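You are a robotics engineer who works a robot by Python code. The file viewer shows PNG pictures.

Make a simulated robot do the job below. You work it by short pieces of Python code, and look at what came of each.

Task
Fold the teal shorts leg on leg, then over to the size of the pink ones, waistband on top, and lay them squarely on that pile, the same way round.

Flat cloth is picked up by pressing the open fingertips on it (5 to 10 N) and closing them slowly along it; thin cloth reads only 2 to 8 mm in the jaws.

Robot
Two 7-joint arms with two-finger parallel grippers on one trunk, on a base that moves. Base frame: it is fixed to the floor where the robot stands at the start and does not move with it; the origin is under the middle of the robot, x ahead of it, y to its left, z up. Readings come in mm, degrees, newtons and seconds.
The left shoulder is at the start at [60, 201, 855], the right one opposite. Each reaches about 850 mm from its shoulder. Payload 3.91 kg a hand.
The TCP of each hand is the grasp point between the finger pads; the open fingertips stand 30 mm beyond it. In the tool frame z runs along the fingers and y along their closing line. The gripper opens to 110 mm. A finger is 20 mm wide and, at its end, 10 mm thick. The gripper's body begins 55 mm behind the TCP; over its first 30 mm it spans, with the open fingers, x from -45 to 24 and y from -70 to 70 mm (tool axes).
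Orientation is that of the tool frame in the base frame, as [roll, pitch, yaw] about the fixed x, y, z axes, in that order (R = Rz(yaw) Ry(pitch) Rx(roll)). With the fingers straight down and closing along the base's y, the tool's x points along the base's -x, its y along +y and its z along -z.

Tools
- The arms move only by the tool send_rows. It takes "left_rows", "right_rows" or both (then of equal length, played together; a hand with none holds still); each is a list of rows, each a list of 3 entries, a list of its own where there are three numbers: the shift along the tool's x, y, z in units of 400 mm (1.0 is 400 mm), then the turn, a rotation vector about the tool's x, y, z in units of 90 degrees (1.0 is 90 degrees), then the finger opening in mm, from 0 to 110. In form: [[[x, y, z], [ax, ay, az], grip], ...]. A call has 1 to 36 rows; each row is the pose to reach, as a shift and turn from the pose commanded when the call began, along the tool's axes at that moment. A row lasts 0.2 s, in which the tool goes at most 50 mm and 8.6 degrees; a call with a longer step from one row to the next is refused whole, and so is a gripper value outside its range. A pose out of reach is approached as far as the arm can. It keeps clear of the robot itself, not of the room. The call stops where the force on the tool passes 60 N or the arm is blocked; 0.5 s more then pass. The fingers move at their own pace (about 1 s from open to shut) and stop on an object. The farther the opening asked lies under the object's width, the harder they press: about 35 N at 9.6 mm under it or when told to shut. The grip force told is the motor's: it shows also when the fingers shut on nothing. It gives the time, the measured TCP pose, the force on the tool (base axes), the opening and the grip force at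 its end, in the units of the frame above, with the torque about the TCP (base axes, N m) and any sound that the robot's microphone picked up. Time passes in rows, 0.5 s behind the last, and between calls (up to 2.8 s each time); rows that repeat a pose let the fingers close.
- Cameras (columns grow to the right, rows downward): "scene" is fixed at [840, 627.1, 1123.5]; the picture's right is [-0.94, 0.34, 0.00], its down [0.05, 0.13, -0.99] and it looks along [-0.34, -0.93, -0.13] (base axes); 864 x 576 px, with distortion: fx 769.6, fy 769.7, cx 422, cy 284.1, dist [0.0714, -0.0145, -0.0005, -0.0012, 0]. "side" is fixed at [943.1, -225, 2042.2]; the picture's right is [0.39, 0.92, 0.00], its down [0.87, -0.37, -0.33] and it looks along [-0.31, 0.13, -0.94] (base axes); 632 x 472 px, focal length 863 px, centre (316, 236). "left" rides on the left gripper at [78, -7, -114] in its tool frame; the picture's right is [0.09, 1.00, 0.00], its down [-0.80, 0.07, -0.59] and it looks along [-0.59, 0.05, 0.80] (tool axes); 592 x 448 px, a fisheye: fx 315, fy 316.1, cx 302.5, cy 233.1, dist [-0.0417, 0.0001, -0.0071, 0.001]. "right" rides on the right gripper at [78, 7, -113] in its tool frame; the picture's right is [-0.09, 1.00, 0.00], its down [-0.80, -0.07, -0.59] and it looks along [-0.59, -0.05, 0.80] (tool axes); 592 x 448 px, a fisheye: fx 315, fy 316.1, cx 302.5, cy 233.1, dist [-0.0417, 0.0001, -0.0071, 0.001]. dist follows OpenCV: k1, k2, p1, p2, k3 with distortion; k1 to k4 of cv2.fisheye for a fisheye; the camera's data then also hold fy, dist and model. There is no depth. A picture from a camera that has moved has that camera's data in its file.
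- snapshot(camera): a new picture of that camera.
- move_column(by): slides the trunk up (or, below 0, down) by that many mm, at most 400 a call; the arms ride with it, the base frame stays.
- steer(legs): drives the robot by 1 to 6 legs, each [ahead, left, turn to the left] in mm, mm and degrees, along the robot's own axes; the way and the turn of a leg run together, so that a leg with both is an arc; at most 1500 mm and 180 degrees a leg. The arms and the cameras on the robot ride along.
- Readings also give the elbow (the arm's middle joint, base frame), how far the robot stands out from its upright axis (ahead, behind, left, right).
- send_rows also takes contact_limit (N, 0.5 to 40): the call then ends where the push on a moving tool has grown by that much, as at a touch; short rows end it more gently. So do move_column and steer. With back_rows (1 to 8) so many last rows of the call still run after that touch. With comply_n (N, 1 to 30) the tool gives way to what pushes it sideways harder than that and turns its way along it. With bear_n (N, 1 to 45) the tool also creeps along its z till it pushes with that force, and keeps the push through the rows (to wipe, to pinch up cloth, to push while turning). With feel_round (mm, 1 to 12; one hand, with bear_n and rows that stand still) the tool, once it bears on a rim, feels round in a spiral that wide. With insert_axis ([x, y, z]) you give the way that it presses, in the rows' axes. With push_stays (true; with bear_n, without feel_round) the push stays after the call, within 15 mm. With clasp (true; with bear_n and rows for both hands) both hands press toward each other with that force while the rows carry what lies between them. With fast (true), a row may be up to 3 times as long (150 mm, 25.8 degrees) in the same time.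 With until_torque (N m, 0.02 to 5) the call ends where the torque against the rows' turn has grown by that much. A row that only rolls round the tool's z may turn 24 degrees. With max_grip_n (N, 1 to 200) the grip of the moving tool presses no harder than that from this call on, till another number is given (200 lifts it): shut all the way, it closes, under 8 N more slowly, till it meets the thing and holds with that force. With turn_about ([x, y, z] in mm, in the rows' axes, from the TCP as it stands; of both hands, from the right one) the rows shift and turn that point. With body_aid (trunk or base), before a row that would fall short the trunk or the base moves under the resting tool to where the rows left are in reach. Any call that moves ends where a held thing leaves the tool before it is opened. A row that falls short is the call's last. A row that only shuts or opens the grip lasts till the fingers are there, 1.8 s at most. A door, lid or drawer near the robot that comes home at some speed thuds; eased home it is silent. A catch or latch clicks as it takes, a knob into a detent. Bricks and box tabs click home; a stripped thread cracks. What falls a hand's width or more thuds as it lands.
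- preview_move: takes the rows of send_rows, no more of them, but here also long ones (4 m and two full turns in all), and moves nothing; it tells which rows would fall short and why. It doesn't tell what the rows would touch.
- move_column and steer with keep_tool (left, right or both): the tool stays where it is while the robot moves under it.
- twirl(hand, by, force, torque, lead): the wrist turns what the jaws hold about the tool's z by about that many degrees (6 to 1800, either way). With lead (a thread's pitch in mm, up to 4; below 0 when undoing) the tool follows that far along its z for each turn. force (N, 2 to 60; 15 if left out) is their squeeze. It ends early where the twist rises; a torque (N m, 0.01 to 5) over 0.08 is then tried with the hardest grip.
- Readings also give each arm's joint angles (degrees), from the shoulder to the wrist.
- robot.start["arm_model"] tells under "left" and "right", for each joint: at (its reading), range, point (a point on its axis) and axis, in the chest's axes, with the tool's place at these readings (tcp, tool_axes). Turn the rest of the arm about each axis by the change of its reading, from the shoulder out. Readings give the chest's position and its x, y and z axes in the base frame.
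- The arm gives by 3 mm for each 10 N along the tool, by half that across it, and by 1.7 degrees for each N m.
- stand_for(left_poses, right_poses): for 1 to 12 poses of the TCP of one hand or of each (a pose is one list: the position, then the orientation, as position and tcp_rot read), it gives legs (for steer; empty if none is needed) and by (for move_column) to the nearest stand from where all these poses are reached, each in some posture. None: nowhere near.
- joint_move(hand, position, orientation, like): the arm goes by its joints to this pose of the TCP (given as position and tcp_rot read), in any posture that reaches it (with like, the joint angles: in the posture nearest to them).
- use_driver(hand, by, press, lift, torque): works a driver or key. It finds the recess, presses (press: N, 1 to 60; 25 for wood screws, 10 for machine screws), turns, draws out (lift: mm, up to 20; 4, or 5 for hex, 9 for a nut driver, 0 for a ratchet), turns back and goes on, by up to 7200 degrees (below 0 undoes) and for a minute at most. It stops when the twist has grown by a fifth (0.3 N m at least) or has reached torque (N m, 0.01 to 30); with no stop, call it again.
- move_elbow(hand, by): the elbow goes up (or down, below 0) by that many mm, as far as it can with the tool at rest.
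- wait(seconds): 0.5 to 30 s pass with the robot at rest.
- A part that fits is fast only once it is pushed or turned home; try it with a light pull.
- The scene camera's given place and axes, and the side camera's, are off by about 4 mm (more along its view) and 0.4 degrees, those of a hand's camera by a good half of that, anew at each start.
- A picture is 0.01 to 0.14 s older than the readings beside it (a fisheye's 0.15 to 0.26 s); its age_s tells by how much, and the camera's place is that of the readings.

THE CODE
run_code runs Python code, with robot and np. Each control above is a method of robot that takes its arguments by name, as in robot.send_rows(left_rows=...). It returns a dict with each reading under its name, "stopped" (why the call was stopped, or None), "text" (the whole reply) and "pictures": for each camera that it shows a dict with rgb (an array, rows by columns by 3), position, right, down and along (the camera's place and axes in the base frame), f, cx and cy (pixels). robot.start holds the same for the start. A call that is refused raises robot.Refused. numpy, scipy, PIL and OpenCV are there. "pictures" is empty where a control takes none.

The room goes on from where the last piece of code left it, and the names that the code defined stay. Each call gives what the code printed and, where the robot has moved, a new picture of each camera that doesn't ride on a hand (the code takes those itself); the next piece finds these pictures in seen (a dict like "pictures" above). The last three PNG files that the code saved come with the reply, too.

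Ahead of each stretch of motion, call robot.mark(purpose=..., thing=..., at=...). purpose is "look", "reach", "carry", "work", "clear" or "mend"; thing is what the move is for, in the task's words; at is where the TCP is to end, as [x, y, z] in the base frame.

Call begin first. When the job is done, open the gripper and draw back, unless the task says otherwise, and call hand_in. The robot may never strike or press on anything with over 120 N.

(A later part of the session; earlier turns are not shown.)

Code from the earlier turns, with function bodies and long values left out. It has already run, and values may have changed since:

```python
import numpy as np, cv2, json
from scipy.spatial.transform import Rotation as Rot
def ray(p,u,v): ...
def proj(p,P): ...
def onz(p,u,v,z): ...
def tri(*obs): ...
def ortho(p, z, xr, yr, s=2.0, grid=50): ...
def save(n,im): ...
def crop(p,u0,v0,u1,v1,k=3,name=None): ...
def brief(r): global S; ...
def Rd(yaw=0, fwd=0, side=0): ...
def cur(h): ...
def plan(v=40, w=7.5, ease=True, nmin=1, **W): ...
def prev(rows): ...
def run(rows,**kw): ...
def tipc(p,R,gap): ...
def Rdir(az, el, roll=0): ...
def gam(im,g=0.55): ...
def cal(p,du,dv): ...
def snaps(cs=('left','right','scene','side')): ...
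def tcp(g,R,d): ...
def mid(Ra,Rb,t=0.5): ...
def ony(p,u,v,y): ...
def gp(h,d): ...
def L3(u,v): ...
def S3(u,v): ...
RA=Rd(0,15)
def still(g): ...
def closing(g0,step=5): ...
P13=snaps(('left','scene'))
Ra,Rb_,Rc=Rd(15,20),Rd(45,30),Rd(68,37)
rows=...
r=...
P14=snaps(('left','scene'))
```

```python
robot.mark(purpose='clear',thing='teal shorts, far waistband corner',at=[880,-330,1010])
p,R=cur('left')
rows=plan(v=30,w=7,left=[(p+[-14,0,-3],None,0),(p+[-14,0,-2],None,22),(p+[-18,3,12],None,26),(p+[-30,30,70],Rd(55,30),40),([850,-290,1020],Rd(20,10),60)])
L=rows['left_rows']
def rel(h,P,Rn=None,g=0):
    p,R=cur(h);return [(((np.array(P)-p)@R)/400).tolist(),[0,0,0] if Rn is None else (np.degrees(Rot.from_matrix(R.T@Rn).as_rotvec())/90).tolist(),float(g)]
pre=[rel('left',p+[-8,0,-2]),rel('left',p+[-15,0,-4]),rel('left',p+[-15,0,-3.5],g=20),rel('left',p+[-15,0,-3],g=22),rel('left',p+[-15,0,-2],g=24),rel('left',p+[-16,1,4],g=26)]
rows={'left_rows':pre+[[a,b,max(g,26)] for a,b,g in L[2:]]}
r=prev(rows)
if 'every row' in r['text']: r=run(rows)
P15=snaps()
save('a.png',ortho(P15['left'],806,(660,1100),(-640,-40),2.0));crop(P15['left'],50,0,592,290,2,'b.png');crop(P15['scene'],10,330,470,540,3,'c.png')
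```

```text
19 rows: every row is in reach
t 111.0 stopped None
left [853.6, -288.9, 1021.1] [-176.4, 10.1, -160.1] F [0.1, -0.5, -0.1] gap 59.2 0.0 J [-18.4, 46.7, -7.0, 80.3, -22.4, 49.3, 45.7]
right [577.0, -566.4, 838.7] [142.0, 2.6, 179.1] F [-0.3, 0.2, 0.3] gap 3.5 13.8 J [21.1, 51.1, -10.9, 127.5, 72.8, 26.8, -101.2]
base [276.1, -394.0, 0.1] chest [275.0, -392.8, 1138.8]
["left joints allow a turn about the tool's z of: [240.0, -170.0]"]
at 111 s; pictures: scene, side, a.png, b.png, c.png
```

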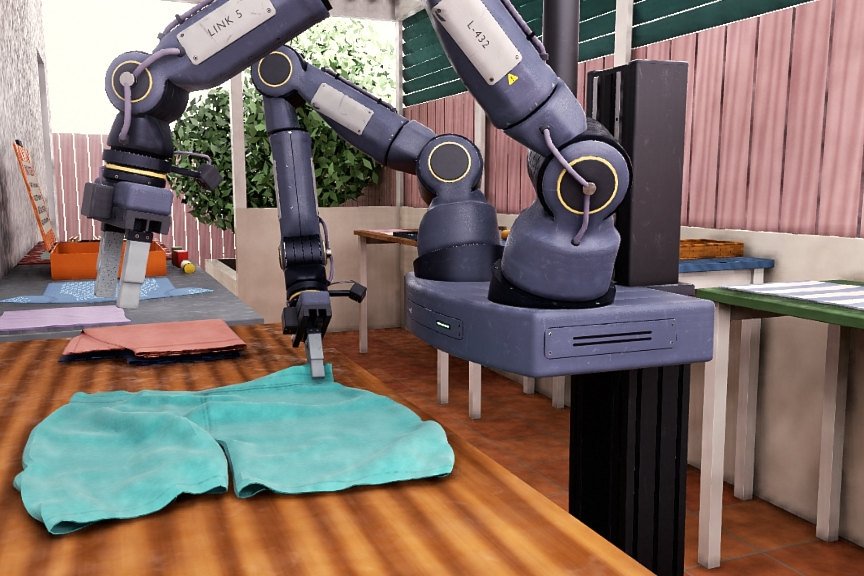

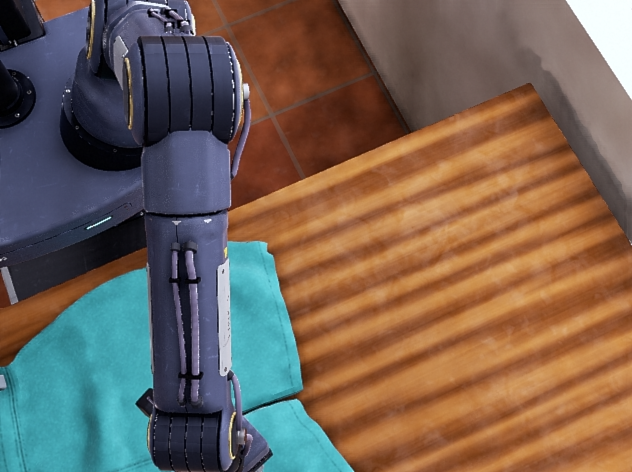

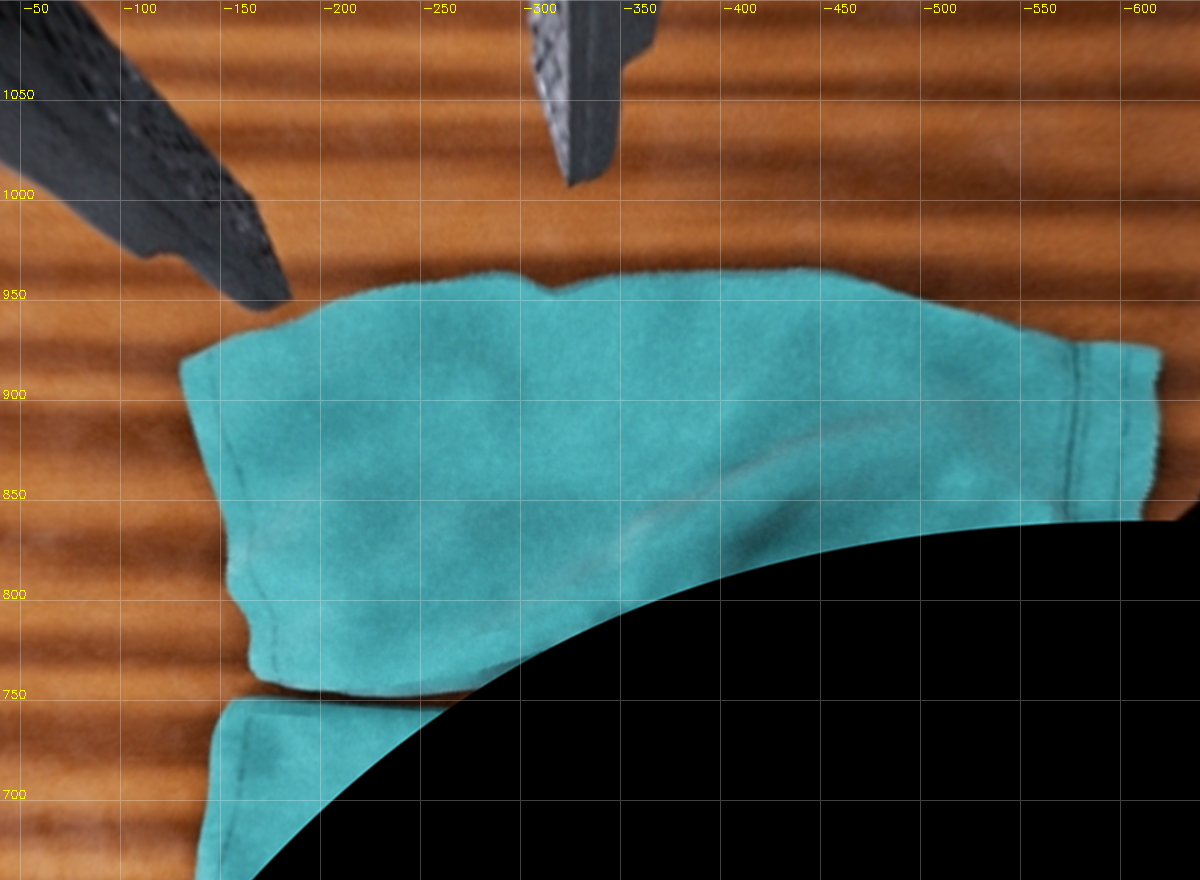

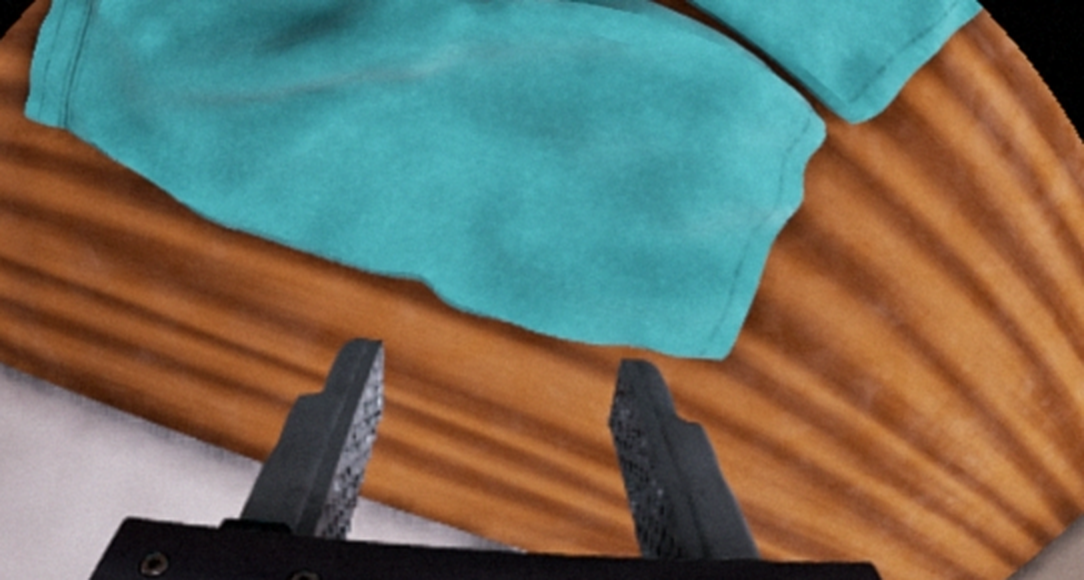

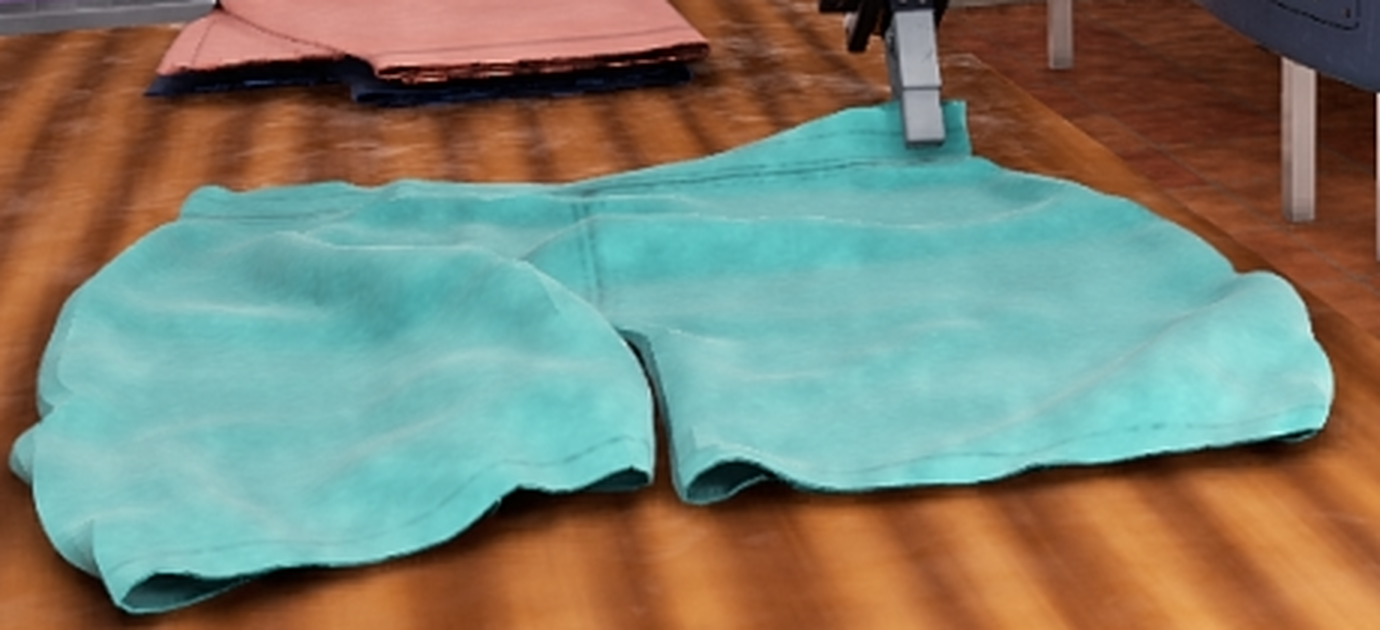

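```python
robot.mark(purpose='reach',thing='teal shorts, far leg at the hem',at=[926,-168,833])
RH=Rd(-73)
rows=plan(v=35,left=[([915,-185,915],Rd(-60,3),46),([927,-168,860],RH,46)])
r=prev(rows)
if 'every row' in r['text']: r=run(rows)
P16=snaps(('left','scene'))
crop(P16['left'],100,0,500,290,3,'a.png');crop(P16['scene'],0,440,260,560,5,'b.png')
```

```text
14 rows: every row is in reach
t 114.4 stopped None
left [926.5, -166.6, 859.9] [179.8, -0.1, 107.2] F [0.0, -0.2, 0.3] gap 46.1 0.1 J [9.2, 73.7, 11.9, 47.1, -36.1, 62.3, -60.8]
right [577.0, -566.3, 838.8] [142.0, 2.6, 179.1] F [-0.2, 0.0, 0.0] gap 3.5 14.1 J [21.1, 51.1, -10.9, 127.6, 72.8, 26.7, -101.3]
base [276.1, -394.0, 0.1] chest [275.2, -392.6, 1138.8]
["left joints allow a turn about the tool's z of: [120.0, -260.0]"]
at 114 s; pictures: scene, side, a.png, b.png
```

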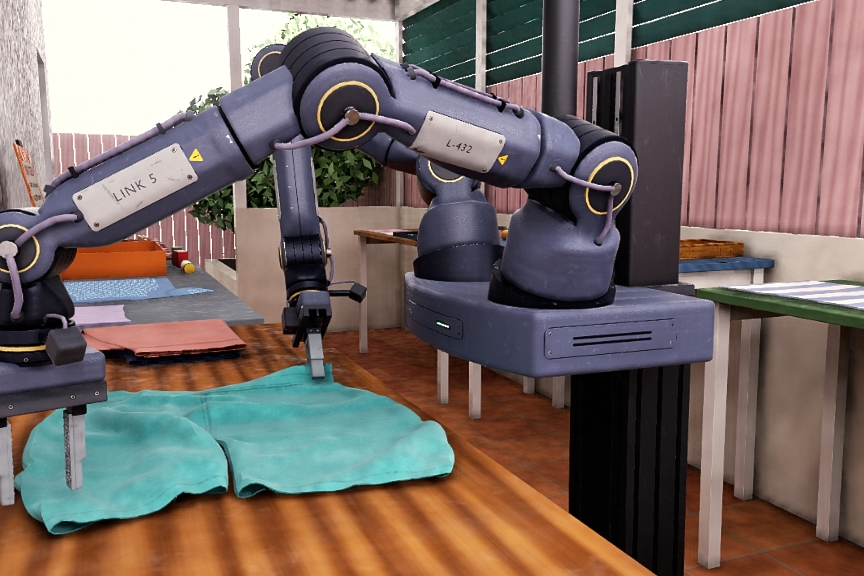

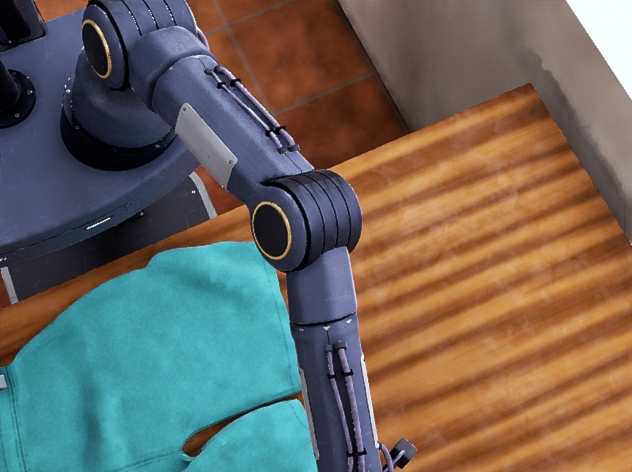

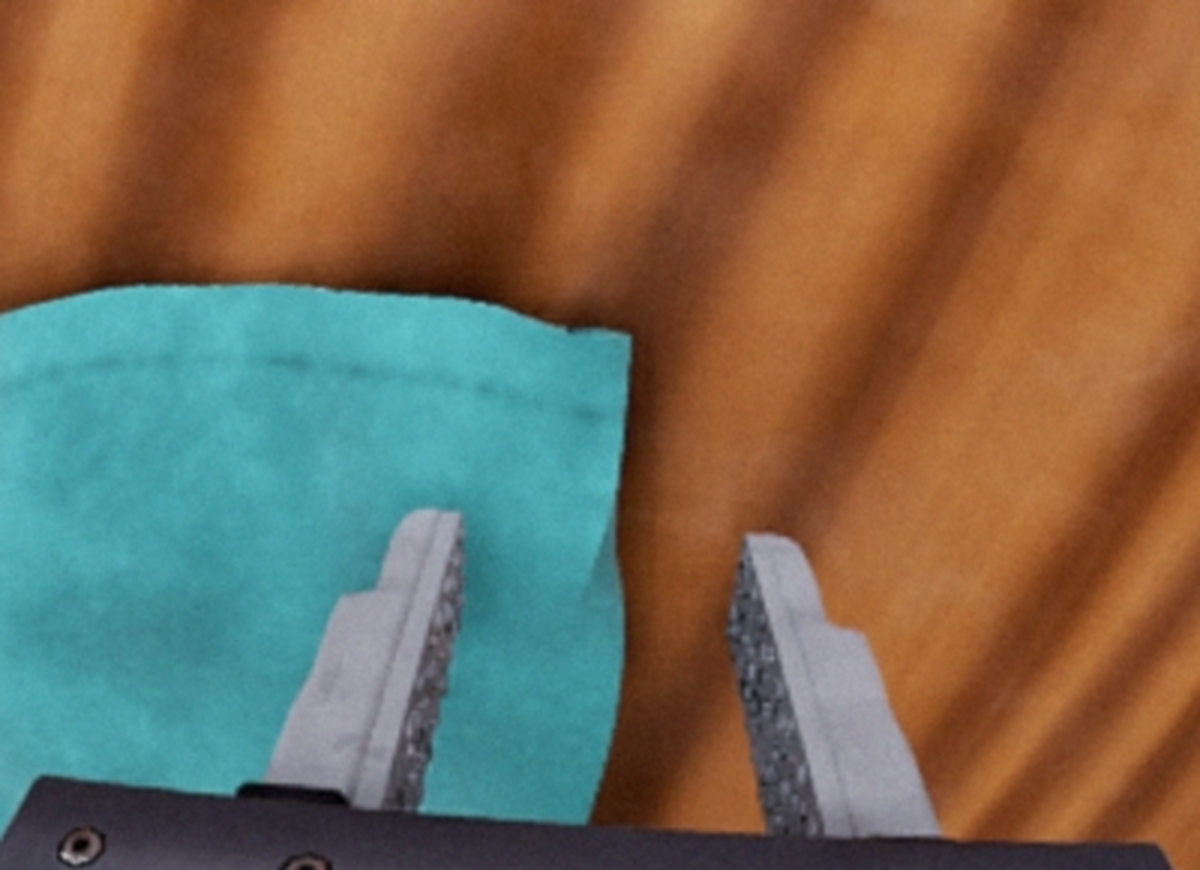

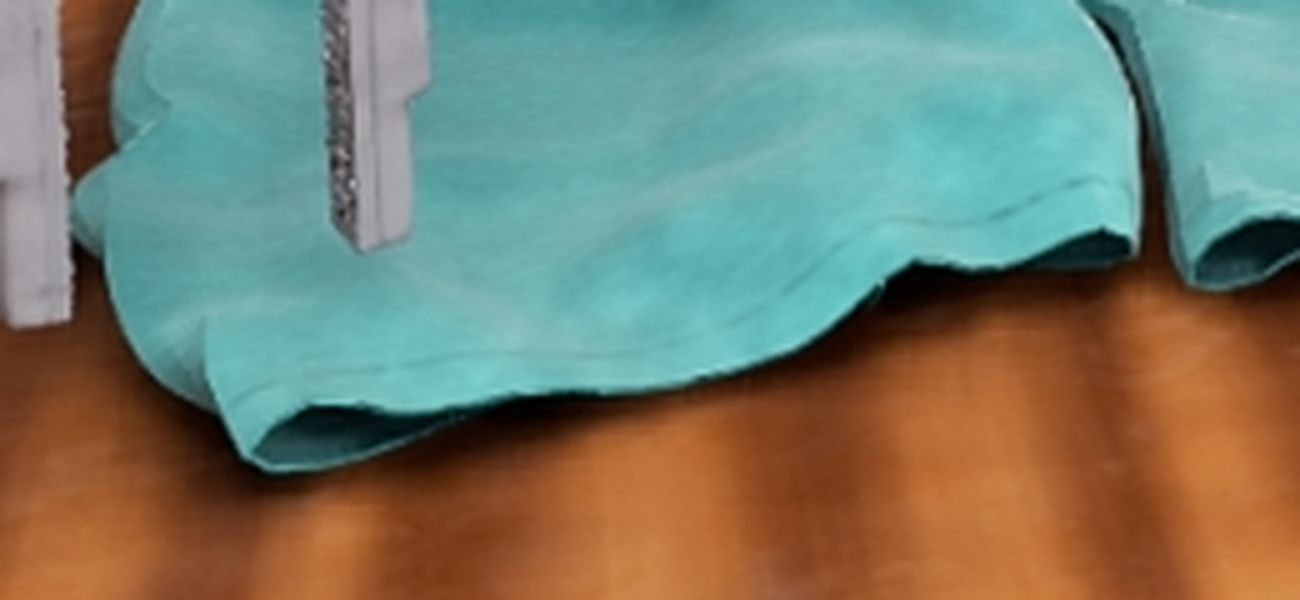

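```python
robot.mark(purpose='work',thing='teal shorts, pinch the far leg',at=[922,-168,833])
r=run(plan(v=7,left=[([922,-168,842],None,46),([922,-168,828],None,46)]),contact_limit=5)
P16=snaps(('left','scene'))
crop(P16['left'],100,0,500,290,3,'a.png');crop(P16['scene'],0,440,260,560,5,'b.png')
```

```text
t 116.5 stopped stopped in row 7 (left hand): the force on the tool changed by as much as was asked; the commanded pose now lies on the row's line, as far along as the tool got
left [922.5, -168.7, 833.7] [180.0, -0.1, 107.3] F [-0.2, -0.8, 2.8] gap 46.1 0.1 J [9.7, 76.2, 11.2, 46.9, -36.3, 59.9, -60.4]
right [577.1, -566.3, 838.7] [142.0, 2.5, 179.1] F [-0.1, 0.1, 0.1] gap 3.5 13.6 J [21.1, 51.1, -10.9, 127.5, 72.8, 26.8, -101.2]
base [276.1, -394.0, 0.1] chest [275.0, -392.6, 1138.8]
["left joints allow a turn about the tool's z of: [120.0, -260.0]", "stopped in row 7 (left hand): the force on the tool changed by as much as was asked; the commanded pose now lies on the row's line, as far along as the tool got"]
at 117 s; pictures: scene, side, a.png, b.png
```

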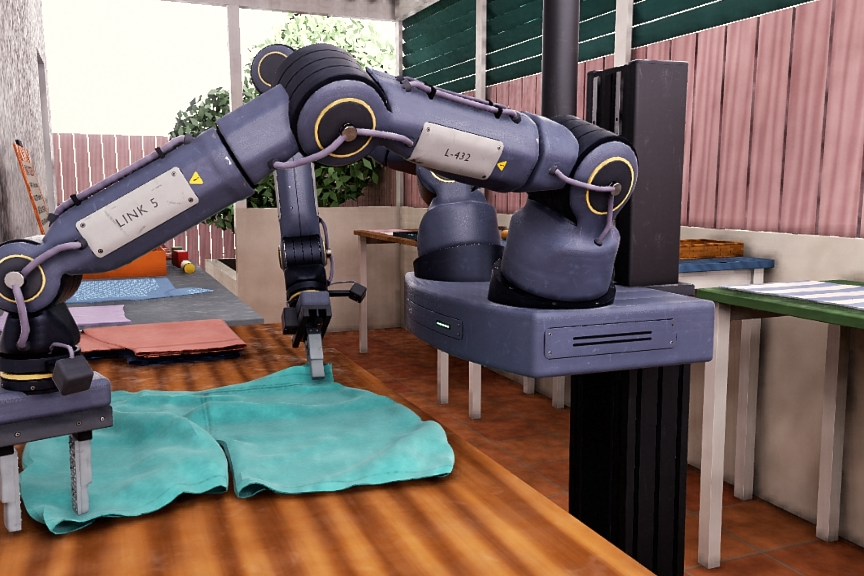

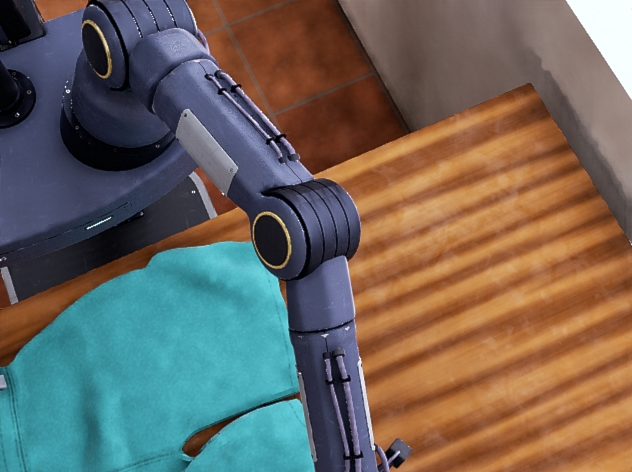

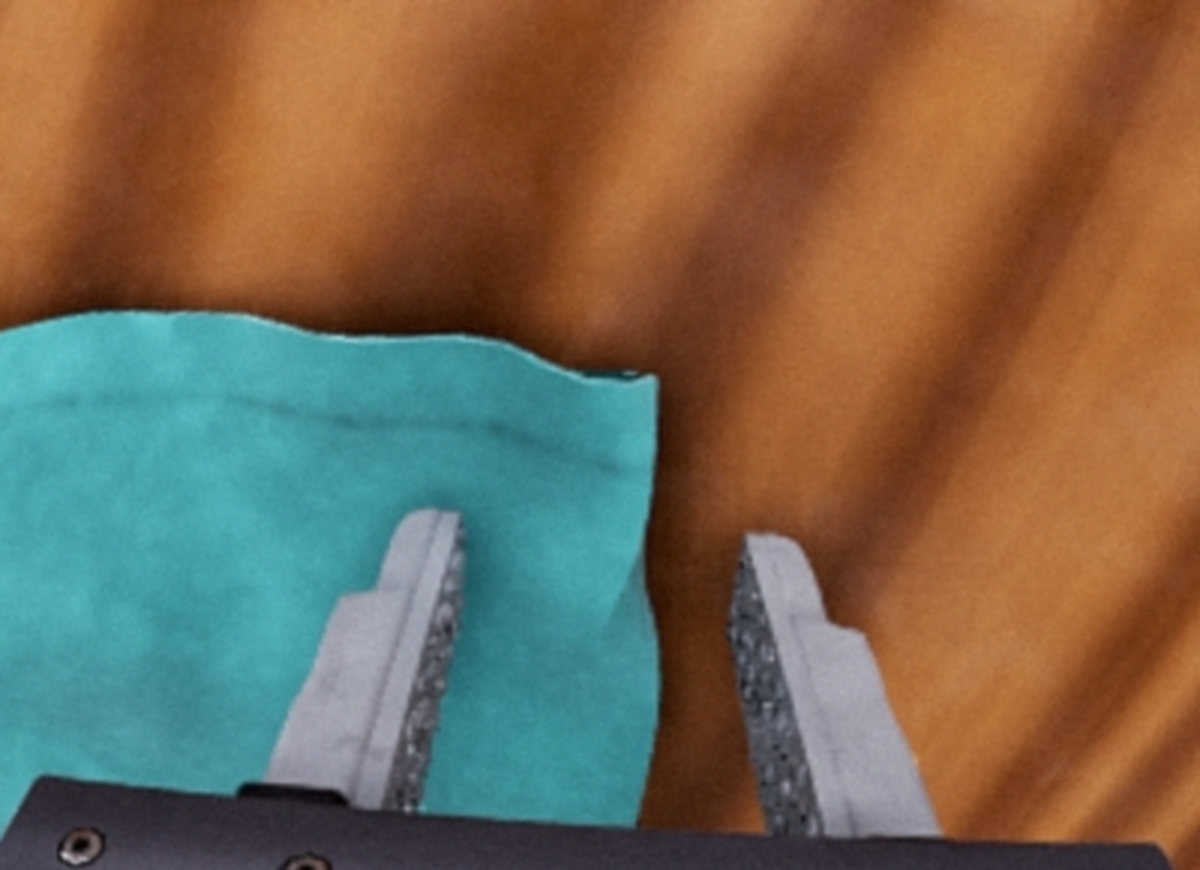

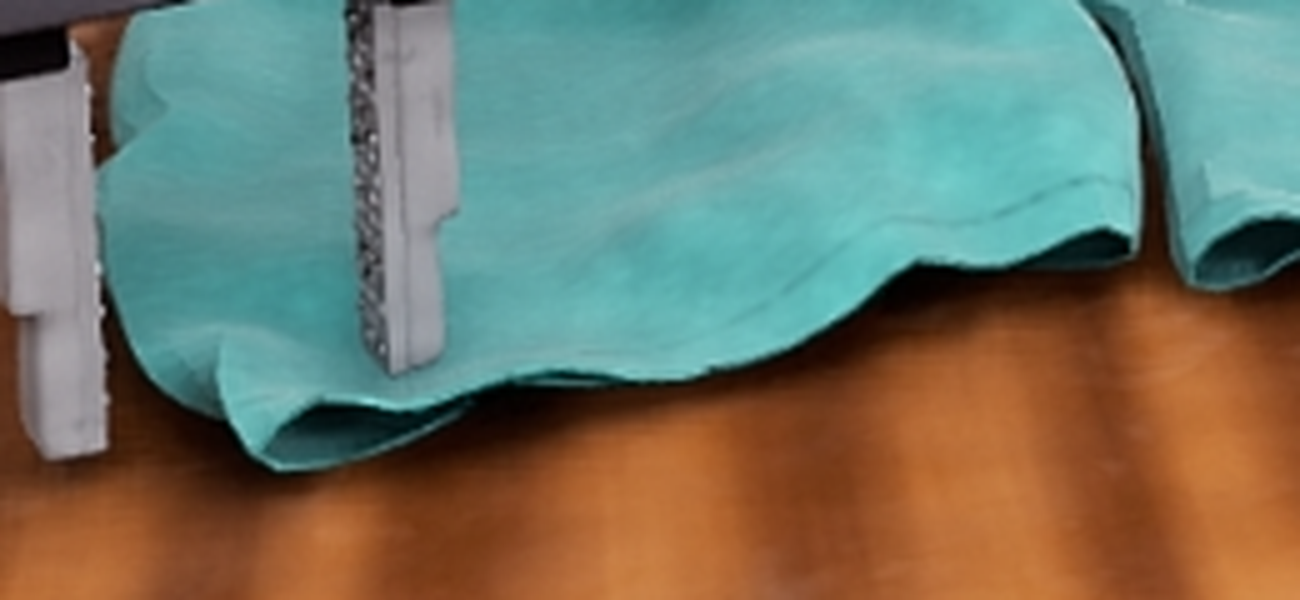

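```python
def pinch_rows(g0,dy=0,step=4,dz=0):
    gs=list(np.arange(g0-step,11,-step))+[0,0,0,0];n=len(gs)
    return [[[0,dy*(i+1)/n/400,dz*(i+1)/n/400],[0,0,0],float(g)] for i,g in enumerate(gs)]
r=run({'left_rows':pinch_rows(46,-12)},bear_n=5)
P16=snaps(('left','scene'))
crop(P16['left'],100,0,500,290,3,'a.png');crop(P16['scene'],0,440,260,560,5,'b.png')
```

```text
t 119.3 stopped None
left [912.0, -172.7, 833.3] [179.7, 0.4, 107.2] F [1.9, 0.3, 5.0] gap 5.8 3.8 J [9.8, 74.1, 10.9, 51.9, -36.6, 57.0, -58.7]
right [577.1, -566.3, 838.7] [142.0, 2.6, 179.1] F [-0.2, 0.3, 0.0] gap 3.5 13.9 J [21.1, 51.1, -10.9, 127.5, 72.8, 26.8, -101.2]
base [276.1, -394.0, 0.1] chest [275.0, -392.6, 1138.8]
["left joints allow a turn about the tool's z of: [120.0, -260.0]"]
at 119 s; pictures: scene, side, a.png, b.png
```

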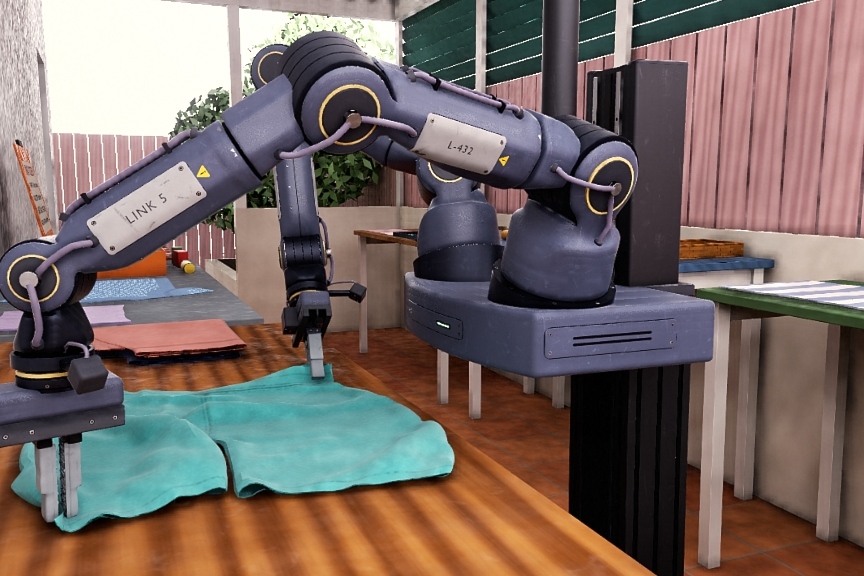

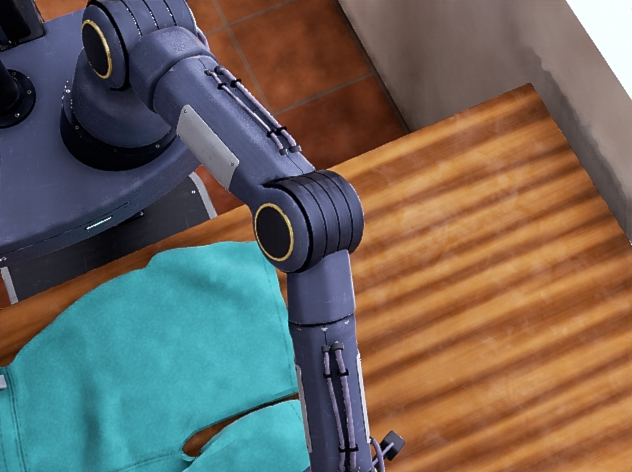

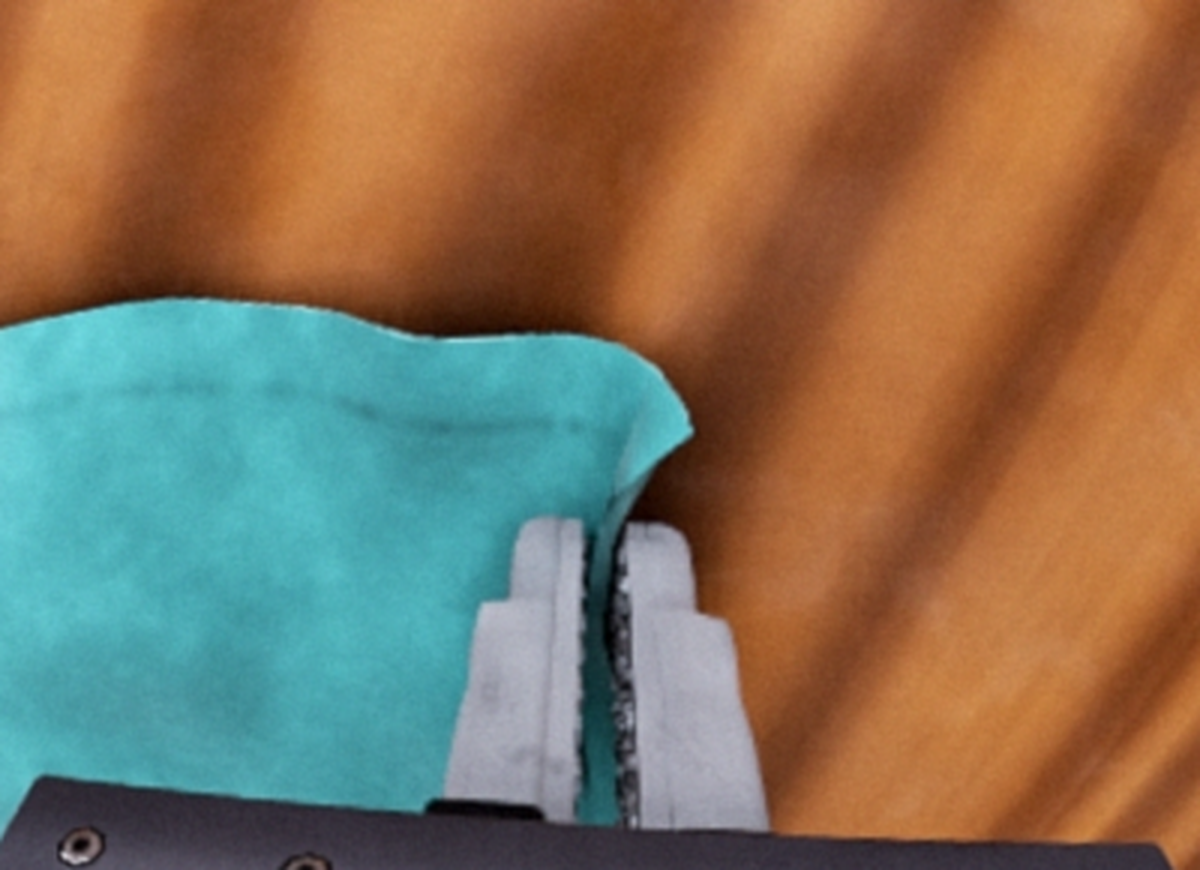

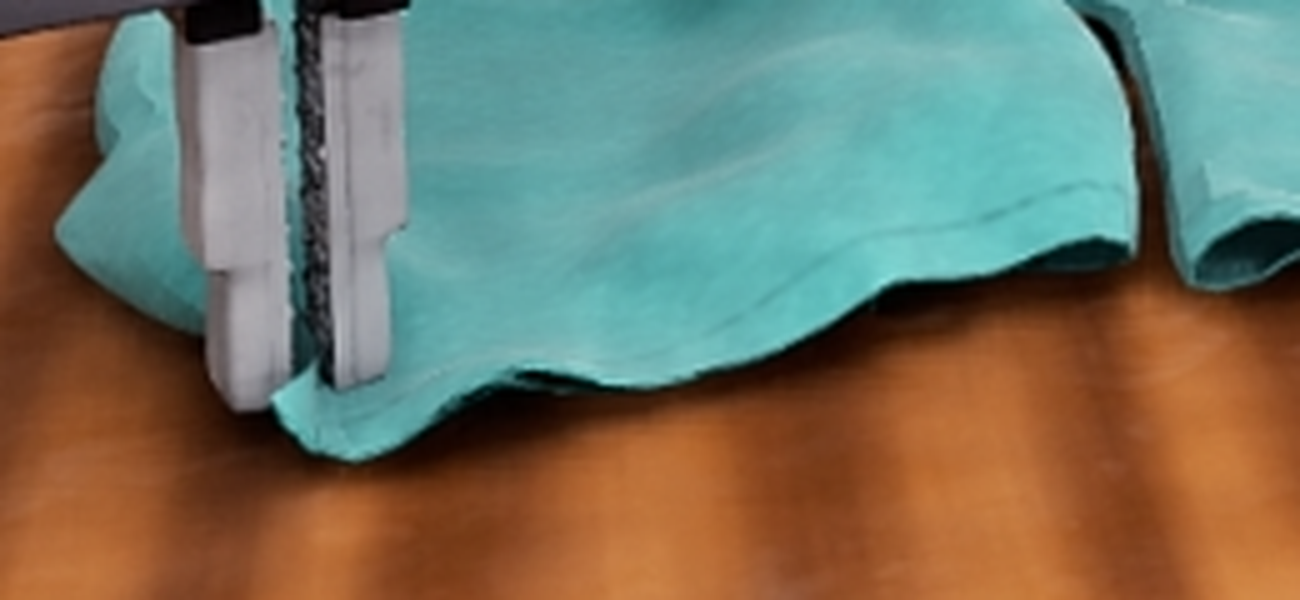

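```python
robot.mark(purpose='work',thing='teal shorts, spread the far leg',at=[992,-168,850])
Ra,Rc=Rd(-78,8),Rd(-86,22)
rows=plan(v=12,w=5,left=[(tcp([922,-171,828],Ra,30),Ra,0),(tcp([965,-168,845],Rd(-82,15),30),Rd(-82,15),0),(tcp([1003,-168,822],Rc,30),Rc,0)])
rows['left_rows']=[[[0,0,-0.3/400],[0,0,0],0]]+rows['left_rows']
r=prev(rows)
if 'every row' in r['text']: r=run(rows)
P17=snaps()
crop(P17['left'],0,0,592,300,2,'a.png');crop(P17['scene'],0,350,470,560,3,'b.png');save('c.png',ortho(P17['side'],806,(430,950),(-640,-40),1.8))
```

```text
12 rows: every row is in reach
t 122.1 stopped None
left [990.7, -168.0, 847.2] [158.3, 1.1, 93.9] F [-0.7, -0.8, -0.1] gap 2.2 35.2 J [9.7, 74.8, 10.4, 50.3, -44.6, 37.2, -66.8]
right [577.1, -566.3, 838.8] [142.0, 2.6, 179.1] F [-0.1, 0.1, 0.2] gap 3.5 14.1 J [21.1, 51.1, -10.9, 127.6, 72.8, 26.8, -101.3]
base [276.1, -394.0, 0.1] chest [275.3, -392.6, 1138.8]
["left joints allow a turn about the tool's z of: [110.0, -280.0]"]
at 122 s; pictures: scene, side, a.png, b.png, c.png
```

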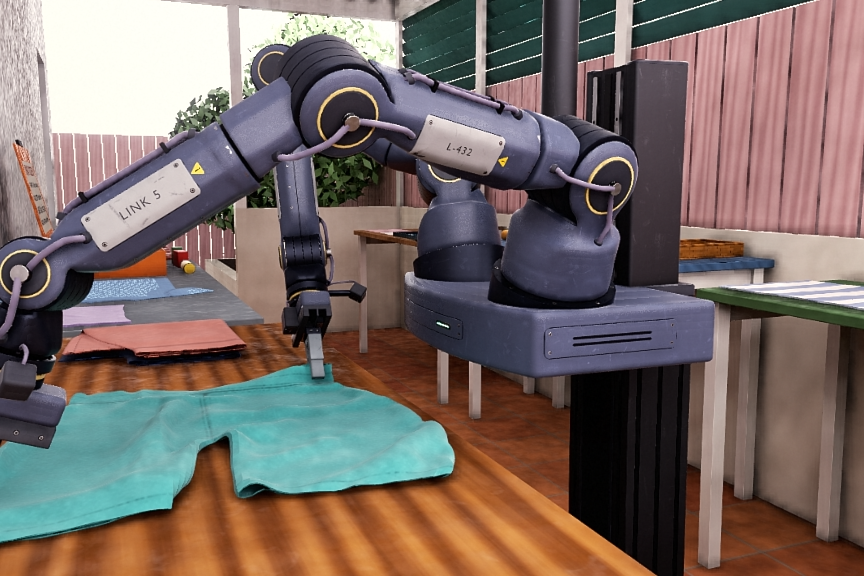

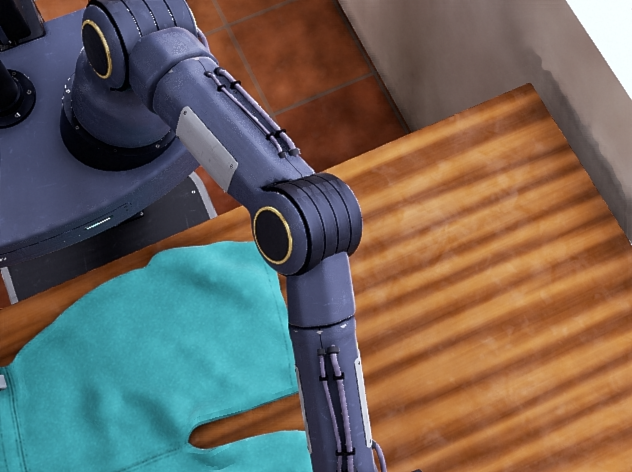

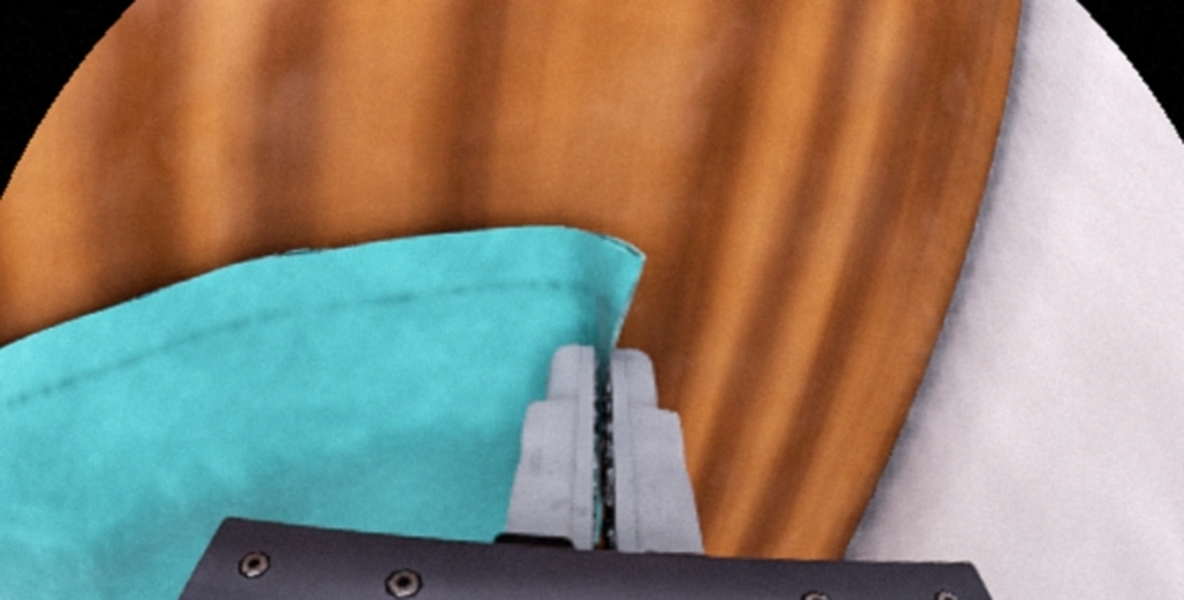

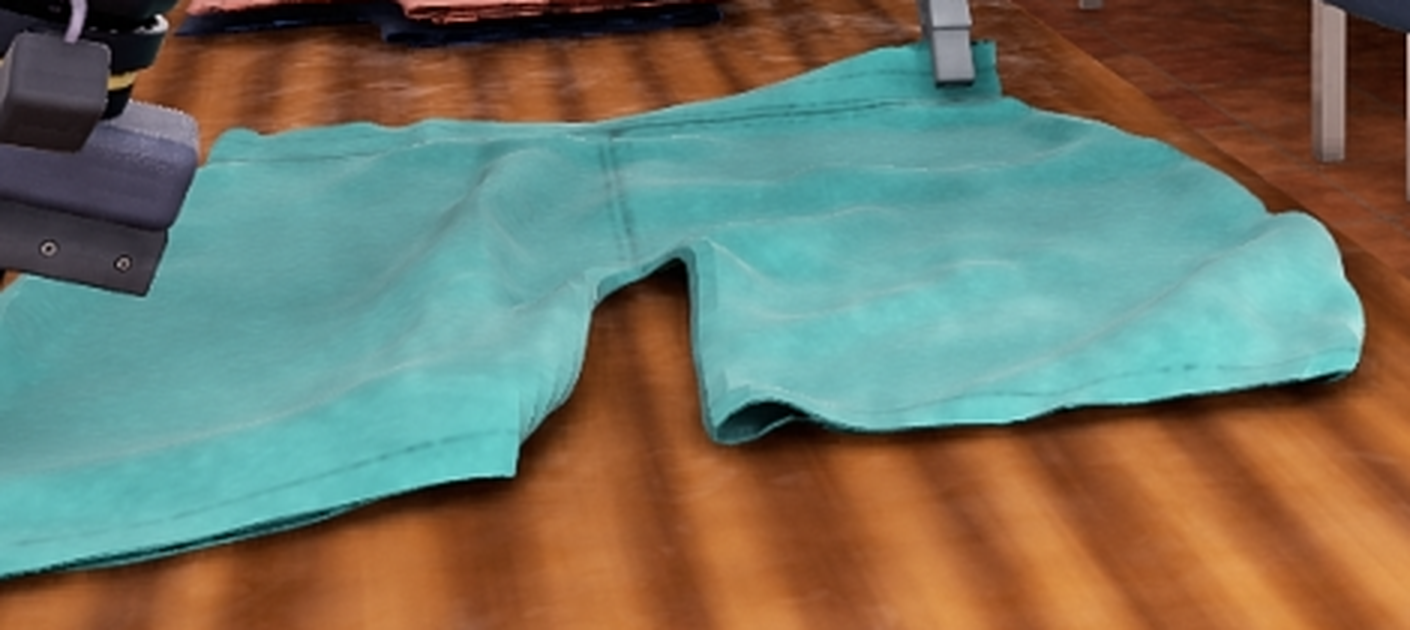

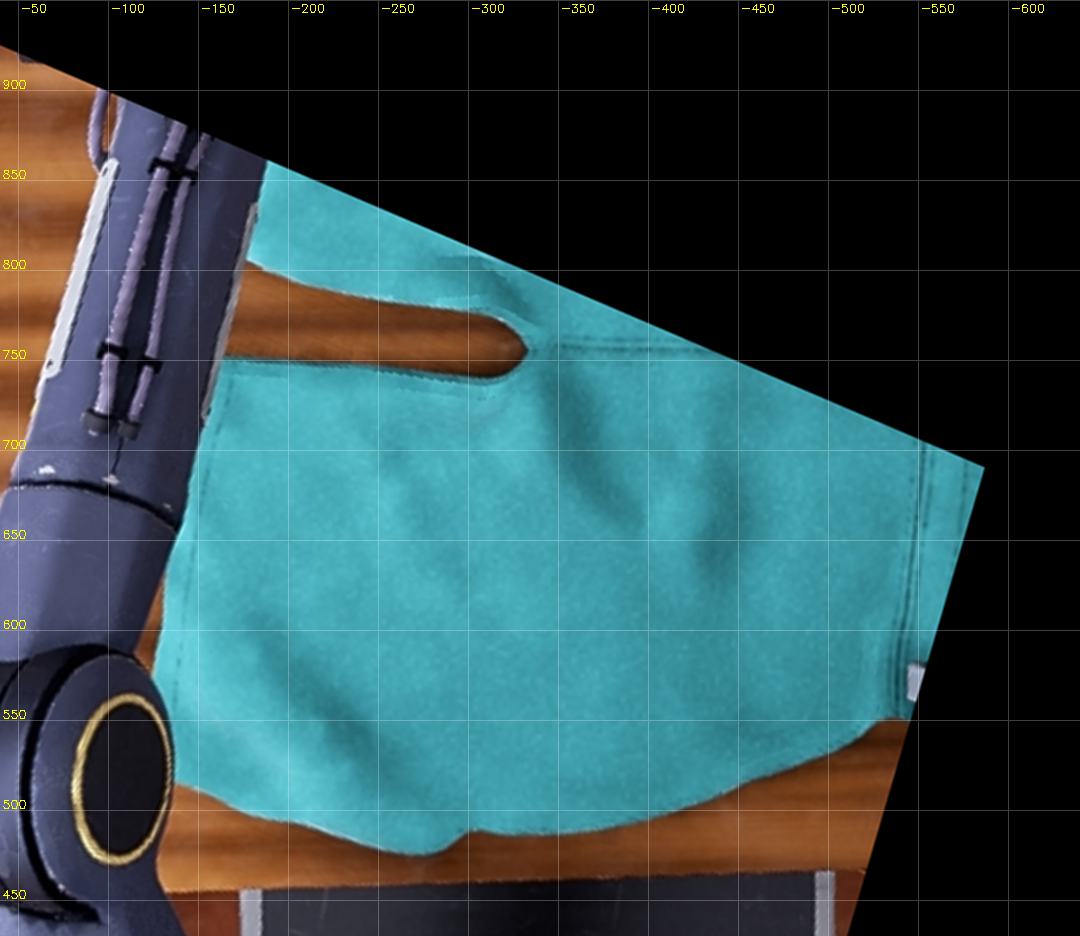

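```python
robot.mark(purpose='clear',thing='teal shorts, far leg',at=[780,-120,1040])
p,R=cur('left')
pre=[rel('left',p+[3,0,-4]),rel('left',p+[6,0,-7]),rel('left',p+[7,0,-6],g=24),rel('left',p+[9,0,-4],g=30),rel('left',p+[11,0,-2],g=34),rel('left',p+[13,0,6],g=38)]
L=plan(v=35,w=7,left=[(p+[10,0,50],None,46),([900,-135,990],Rd(-88,10),46),([770,-110,1040],Rd(-90,0),46)])['left_rows']
rows={'left_rows':pre+[[a,b,max(g,40)] for a,b,g in L[1:]]}
r=prev(rows)
if 'every row' in r['text']: r=run(rows)
P18=snaps()
save('a.png',ortho(P18['left'],806,(430,1100),(-680,-40),1.7));crop(P18['scene'],0,350,470,560,3,'b.png')
```

```text
17 rows: every row is in reach
t 126.0 stopped None
left [768.9, -109.3, 1040.4] [180.0, 0.2, 89.8] F [-0.2, 0.0, 0.2] gap 46.4 0.1 J [18.2, 31.2, 18.0, 91.4, -33.4, 62.0, -76.0]
right [577.0, -566.2, 838.8] [142.0, 2.6, 179.1] F [-0.1, -0.2, -0.1] gap 3.5 14.1 J [21.0, 51.1, -10.9, 127.5, 72.8, 26.8, -101.2]
base [276.1, -394.0, 0.1] chest [274.8, -392.4, 1138.8]
["left joints allow a turn about the tool's z of: [110.0, -320.0]"]
at 126 s; pictures: scene, side, a.png, b.png
```

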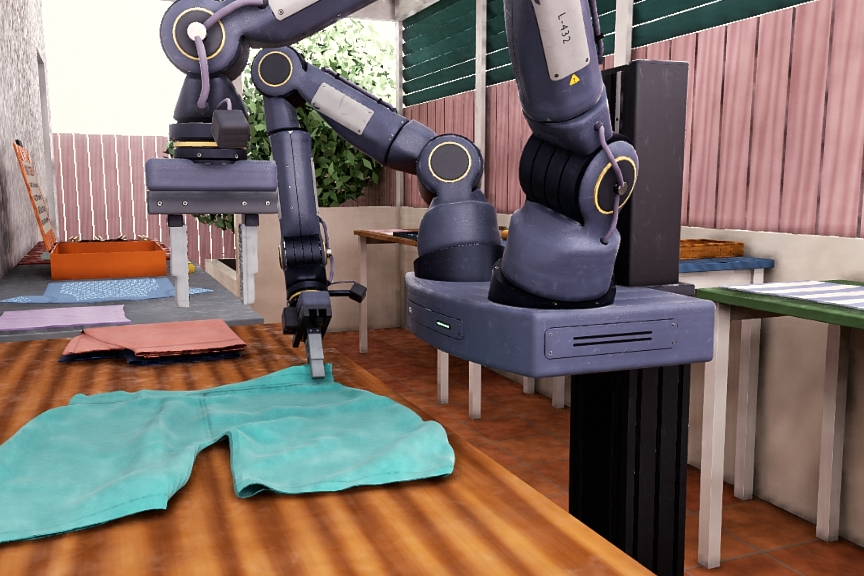

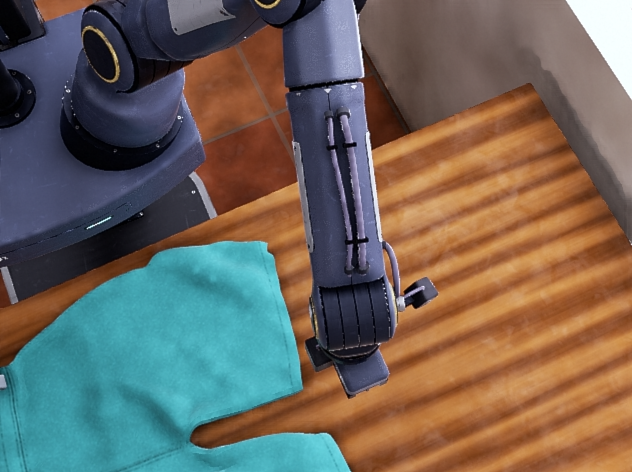

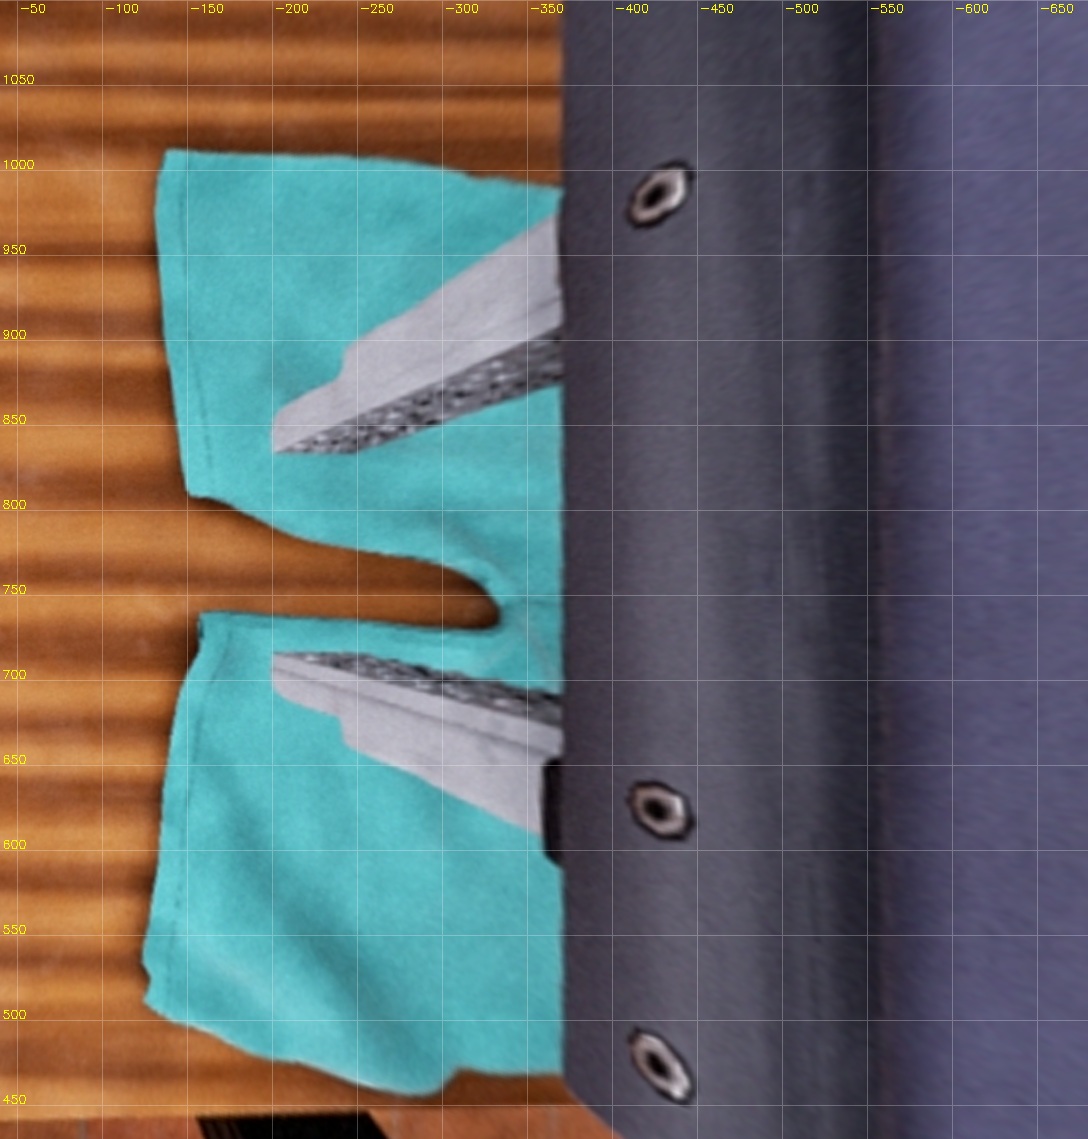

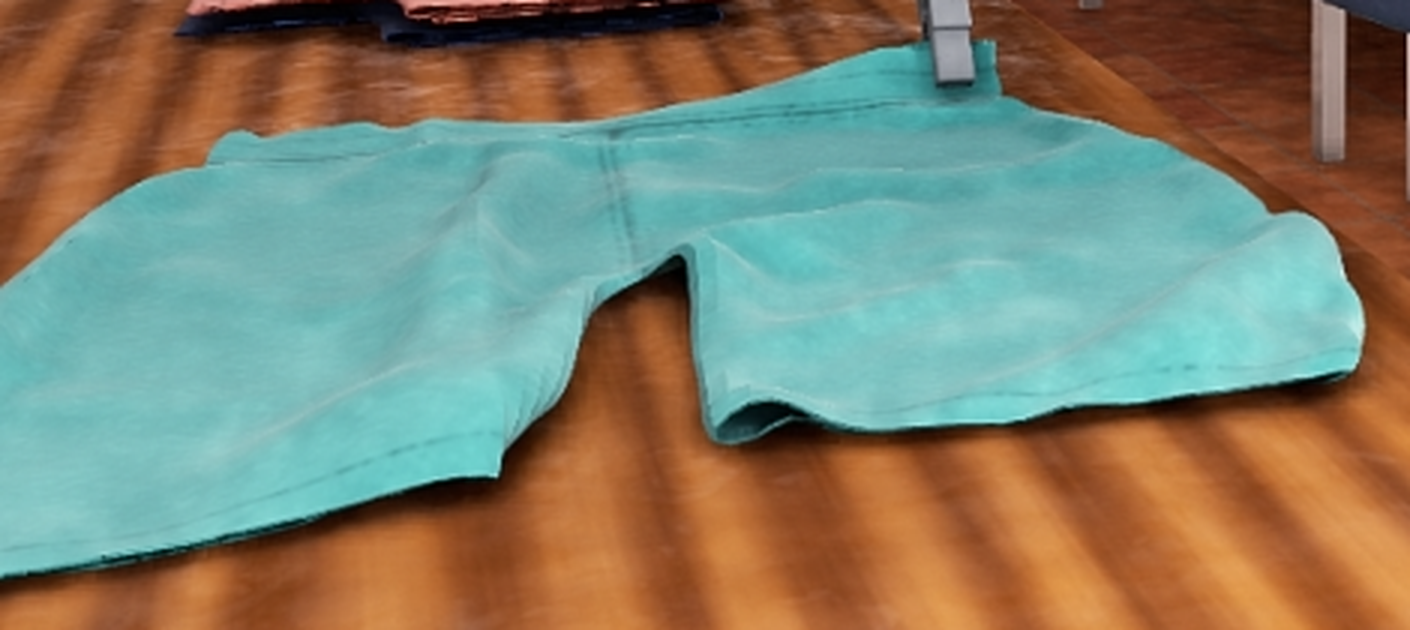

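```python
P18=snaps()
save('a.png',ortho(P18['left'],806,(430,1100),(-400,-40),1.7));save('b.png',ortho(P18['side'],806,(430,950),(-640,-40),1.8));save('c.png',ortho(P18['scene'],806,(430,1100),(-680,-40),1.7))
```

```text
at 126 s; pictures: a.png, b.png, c.png
```

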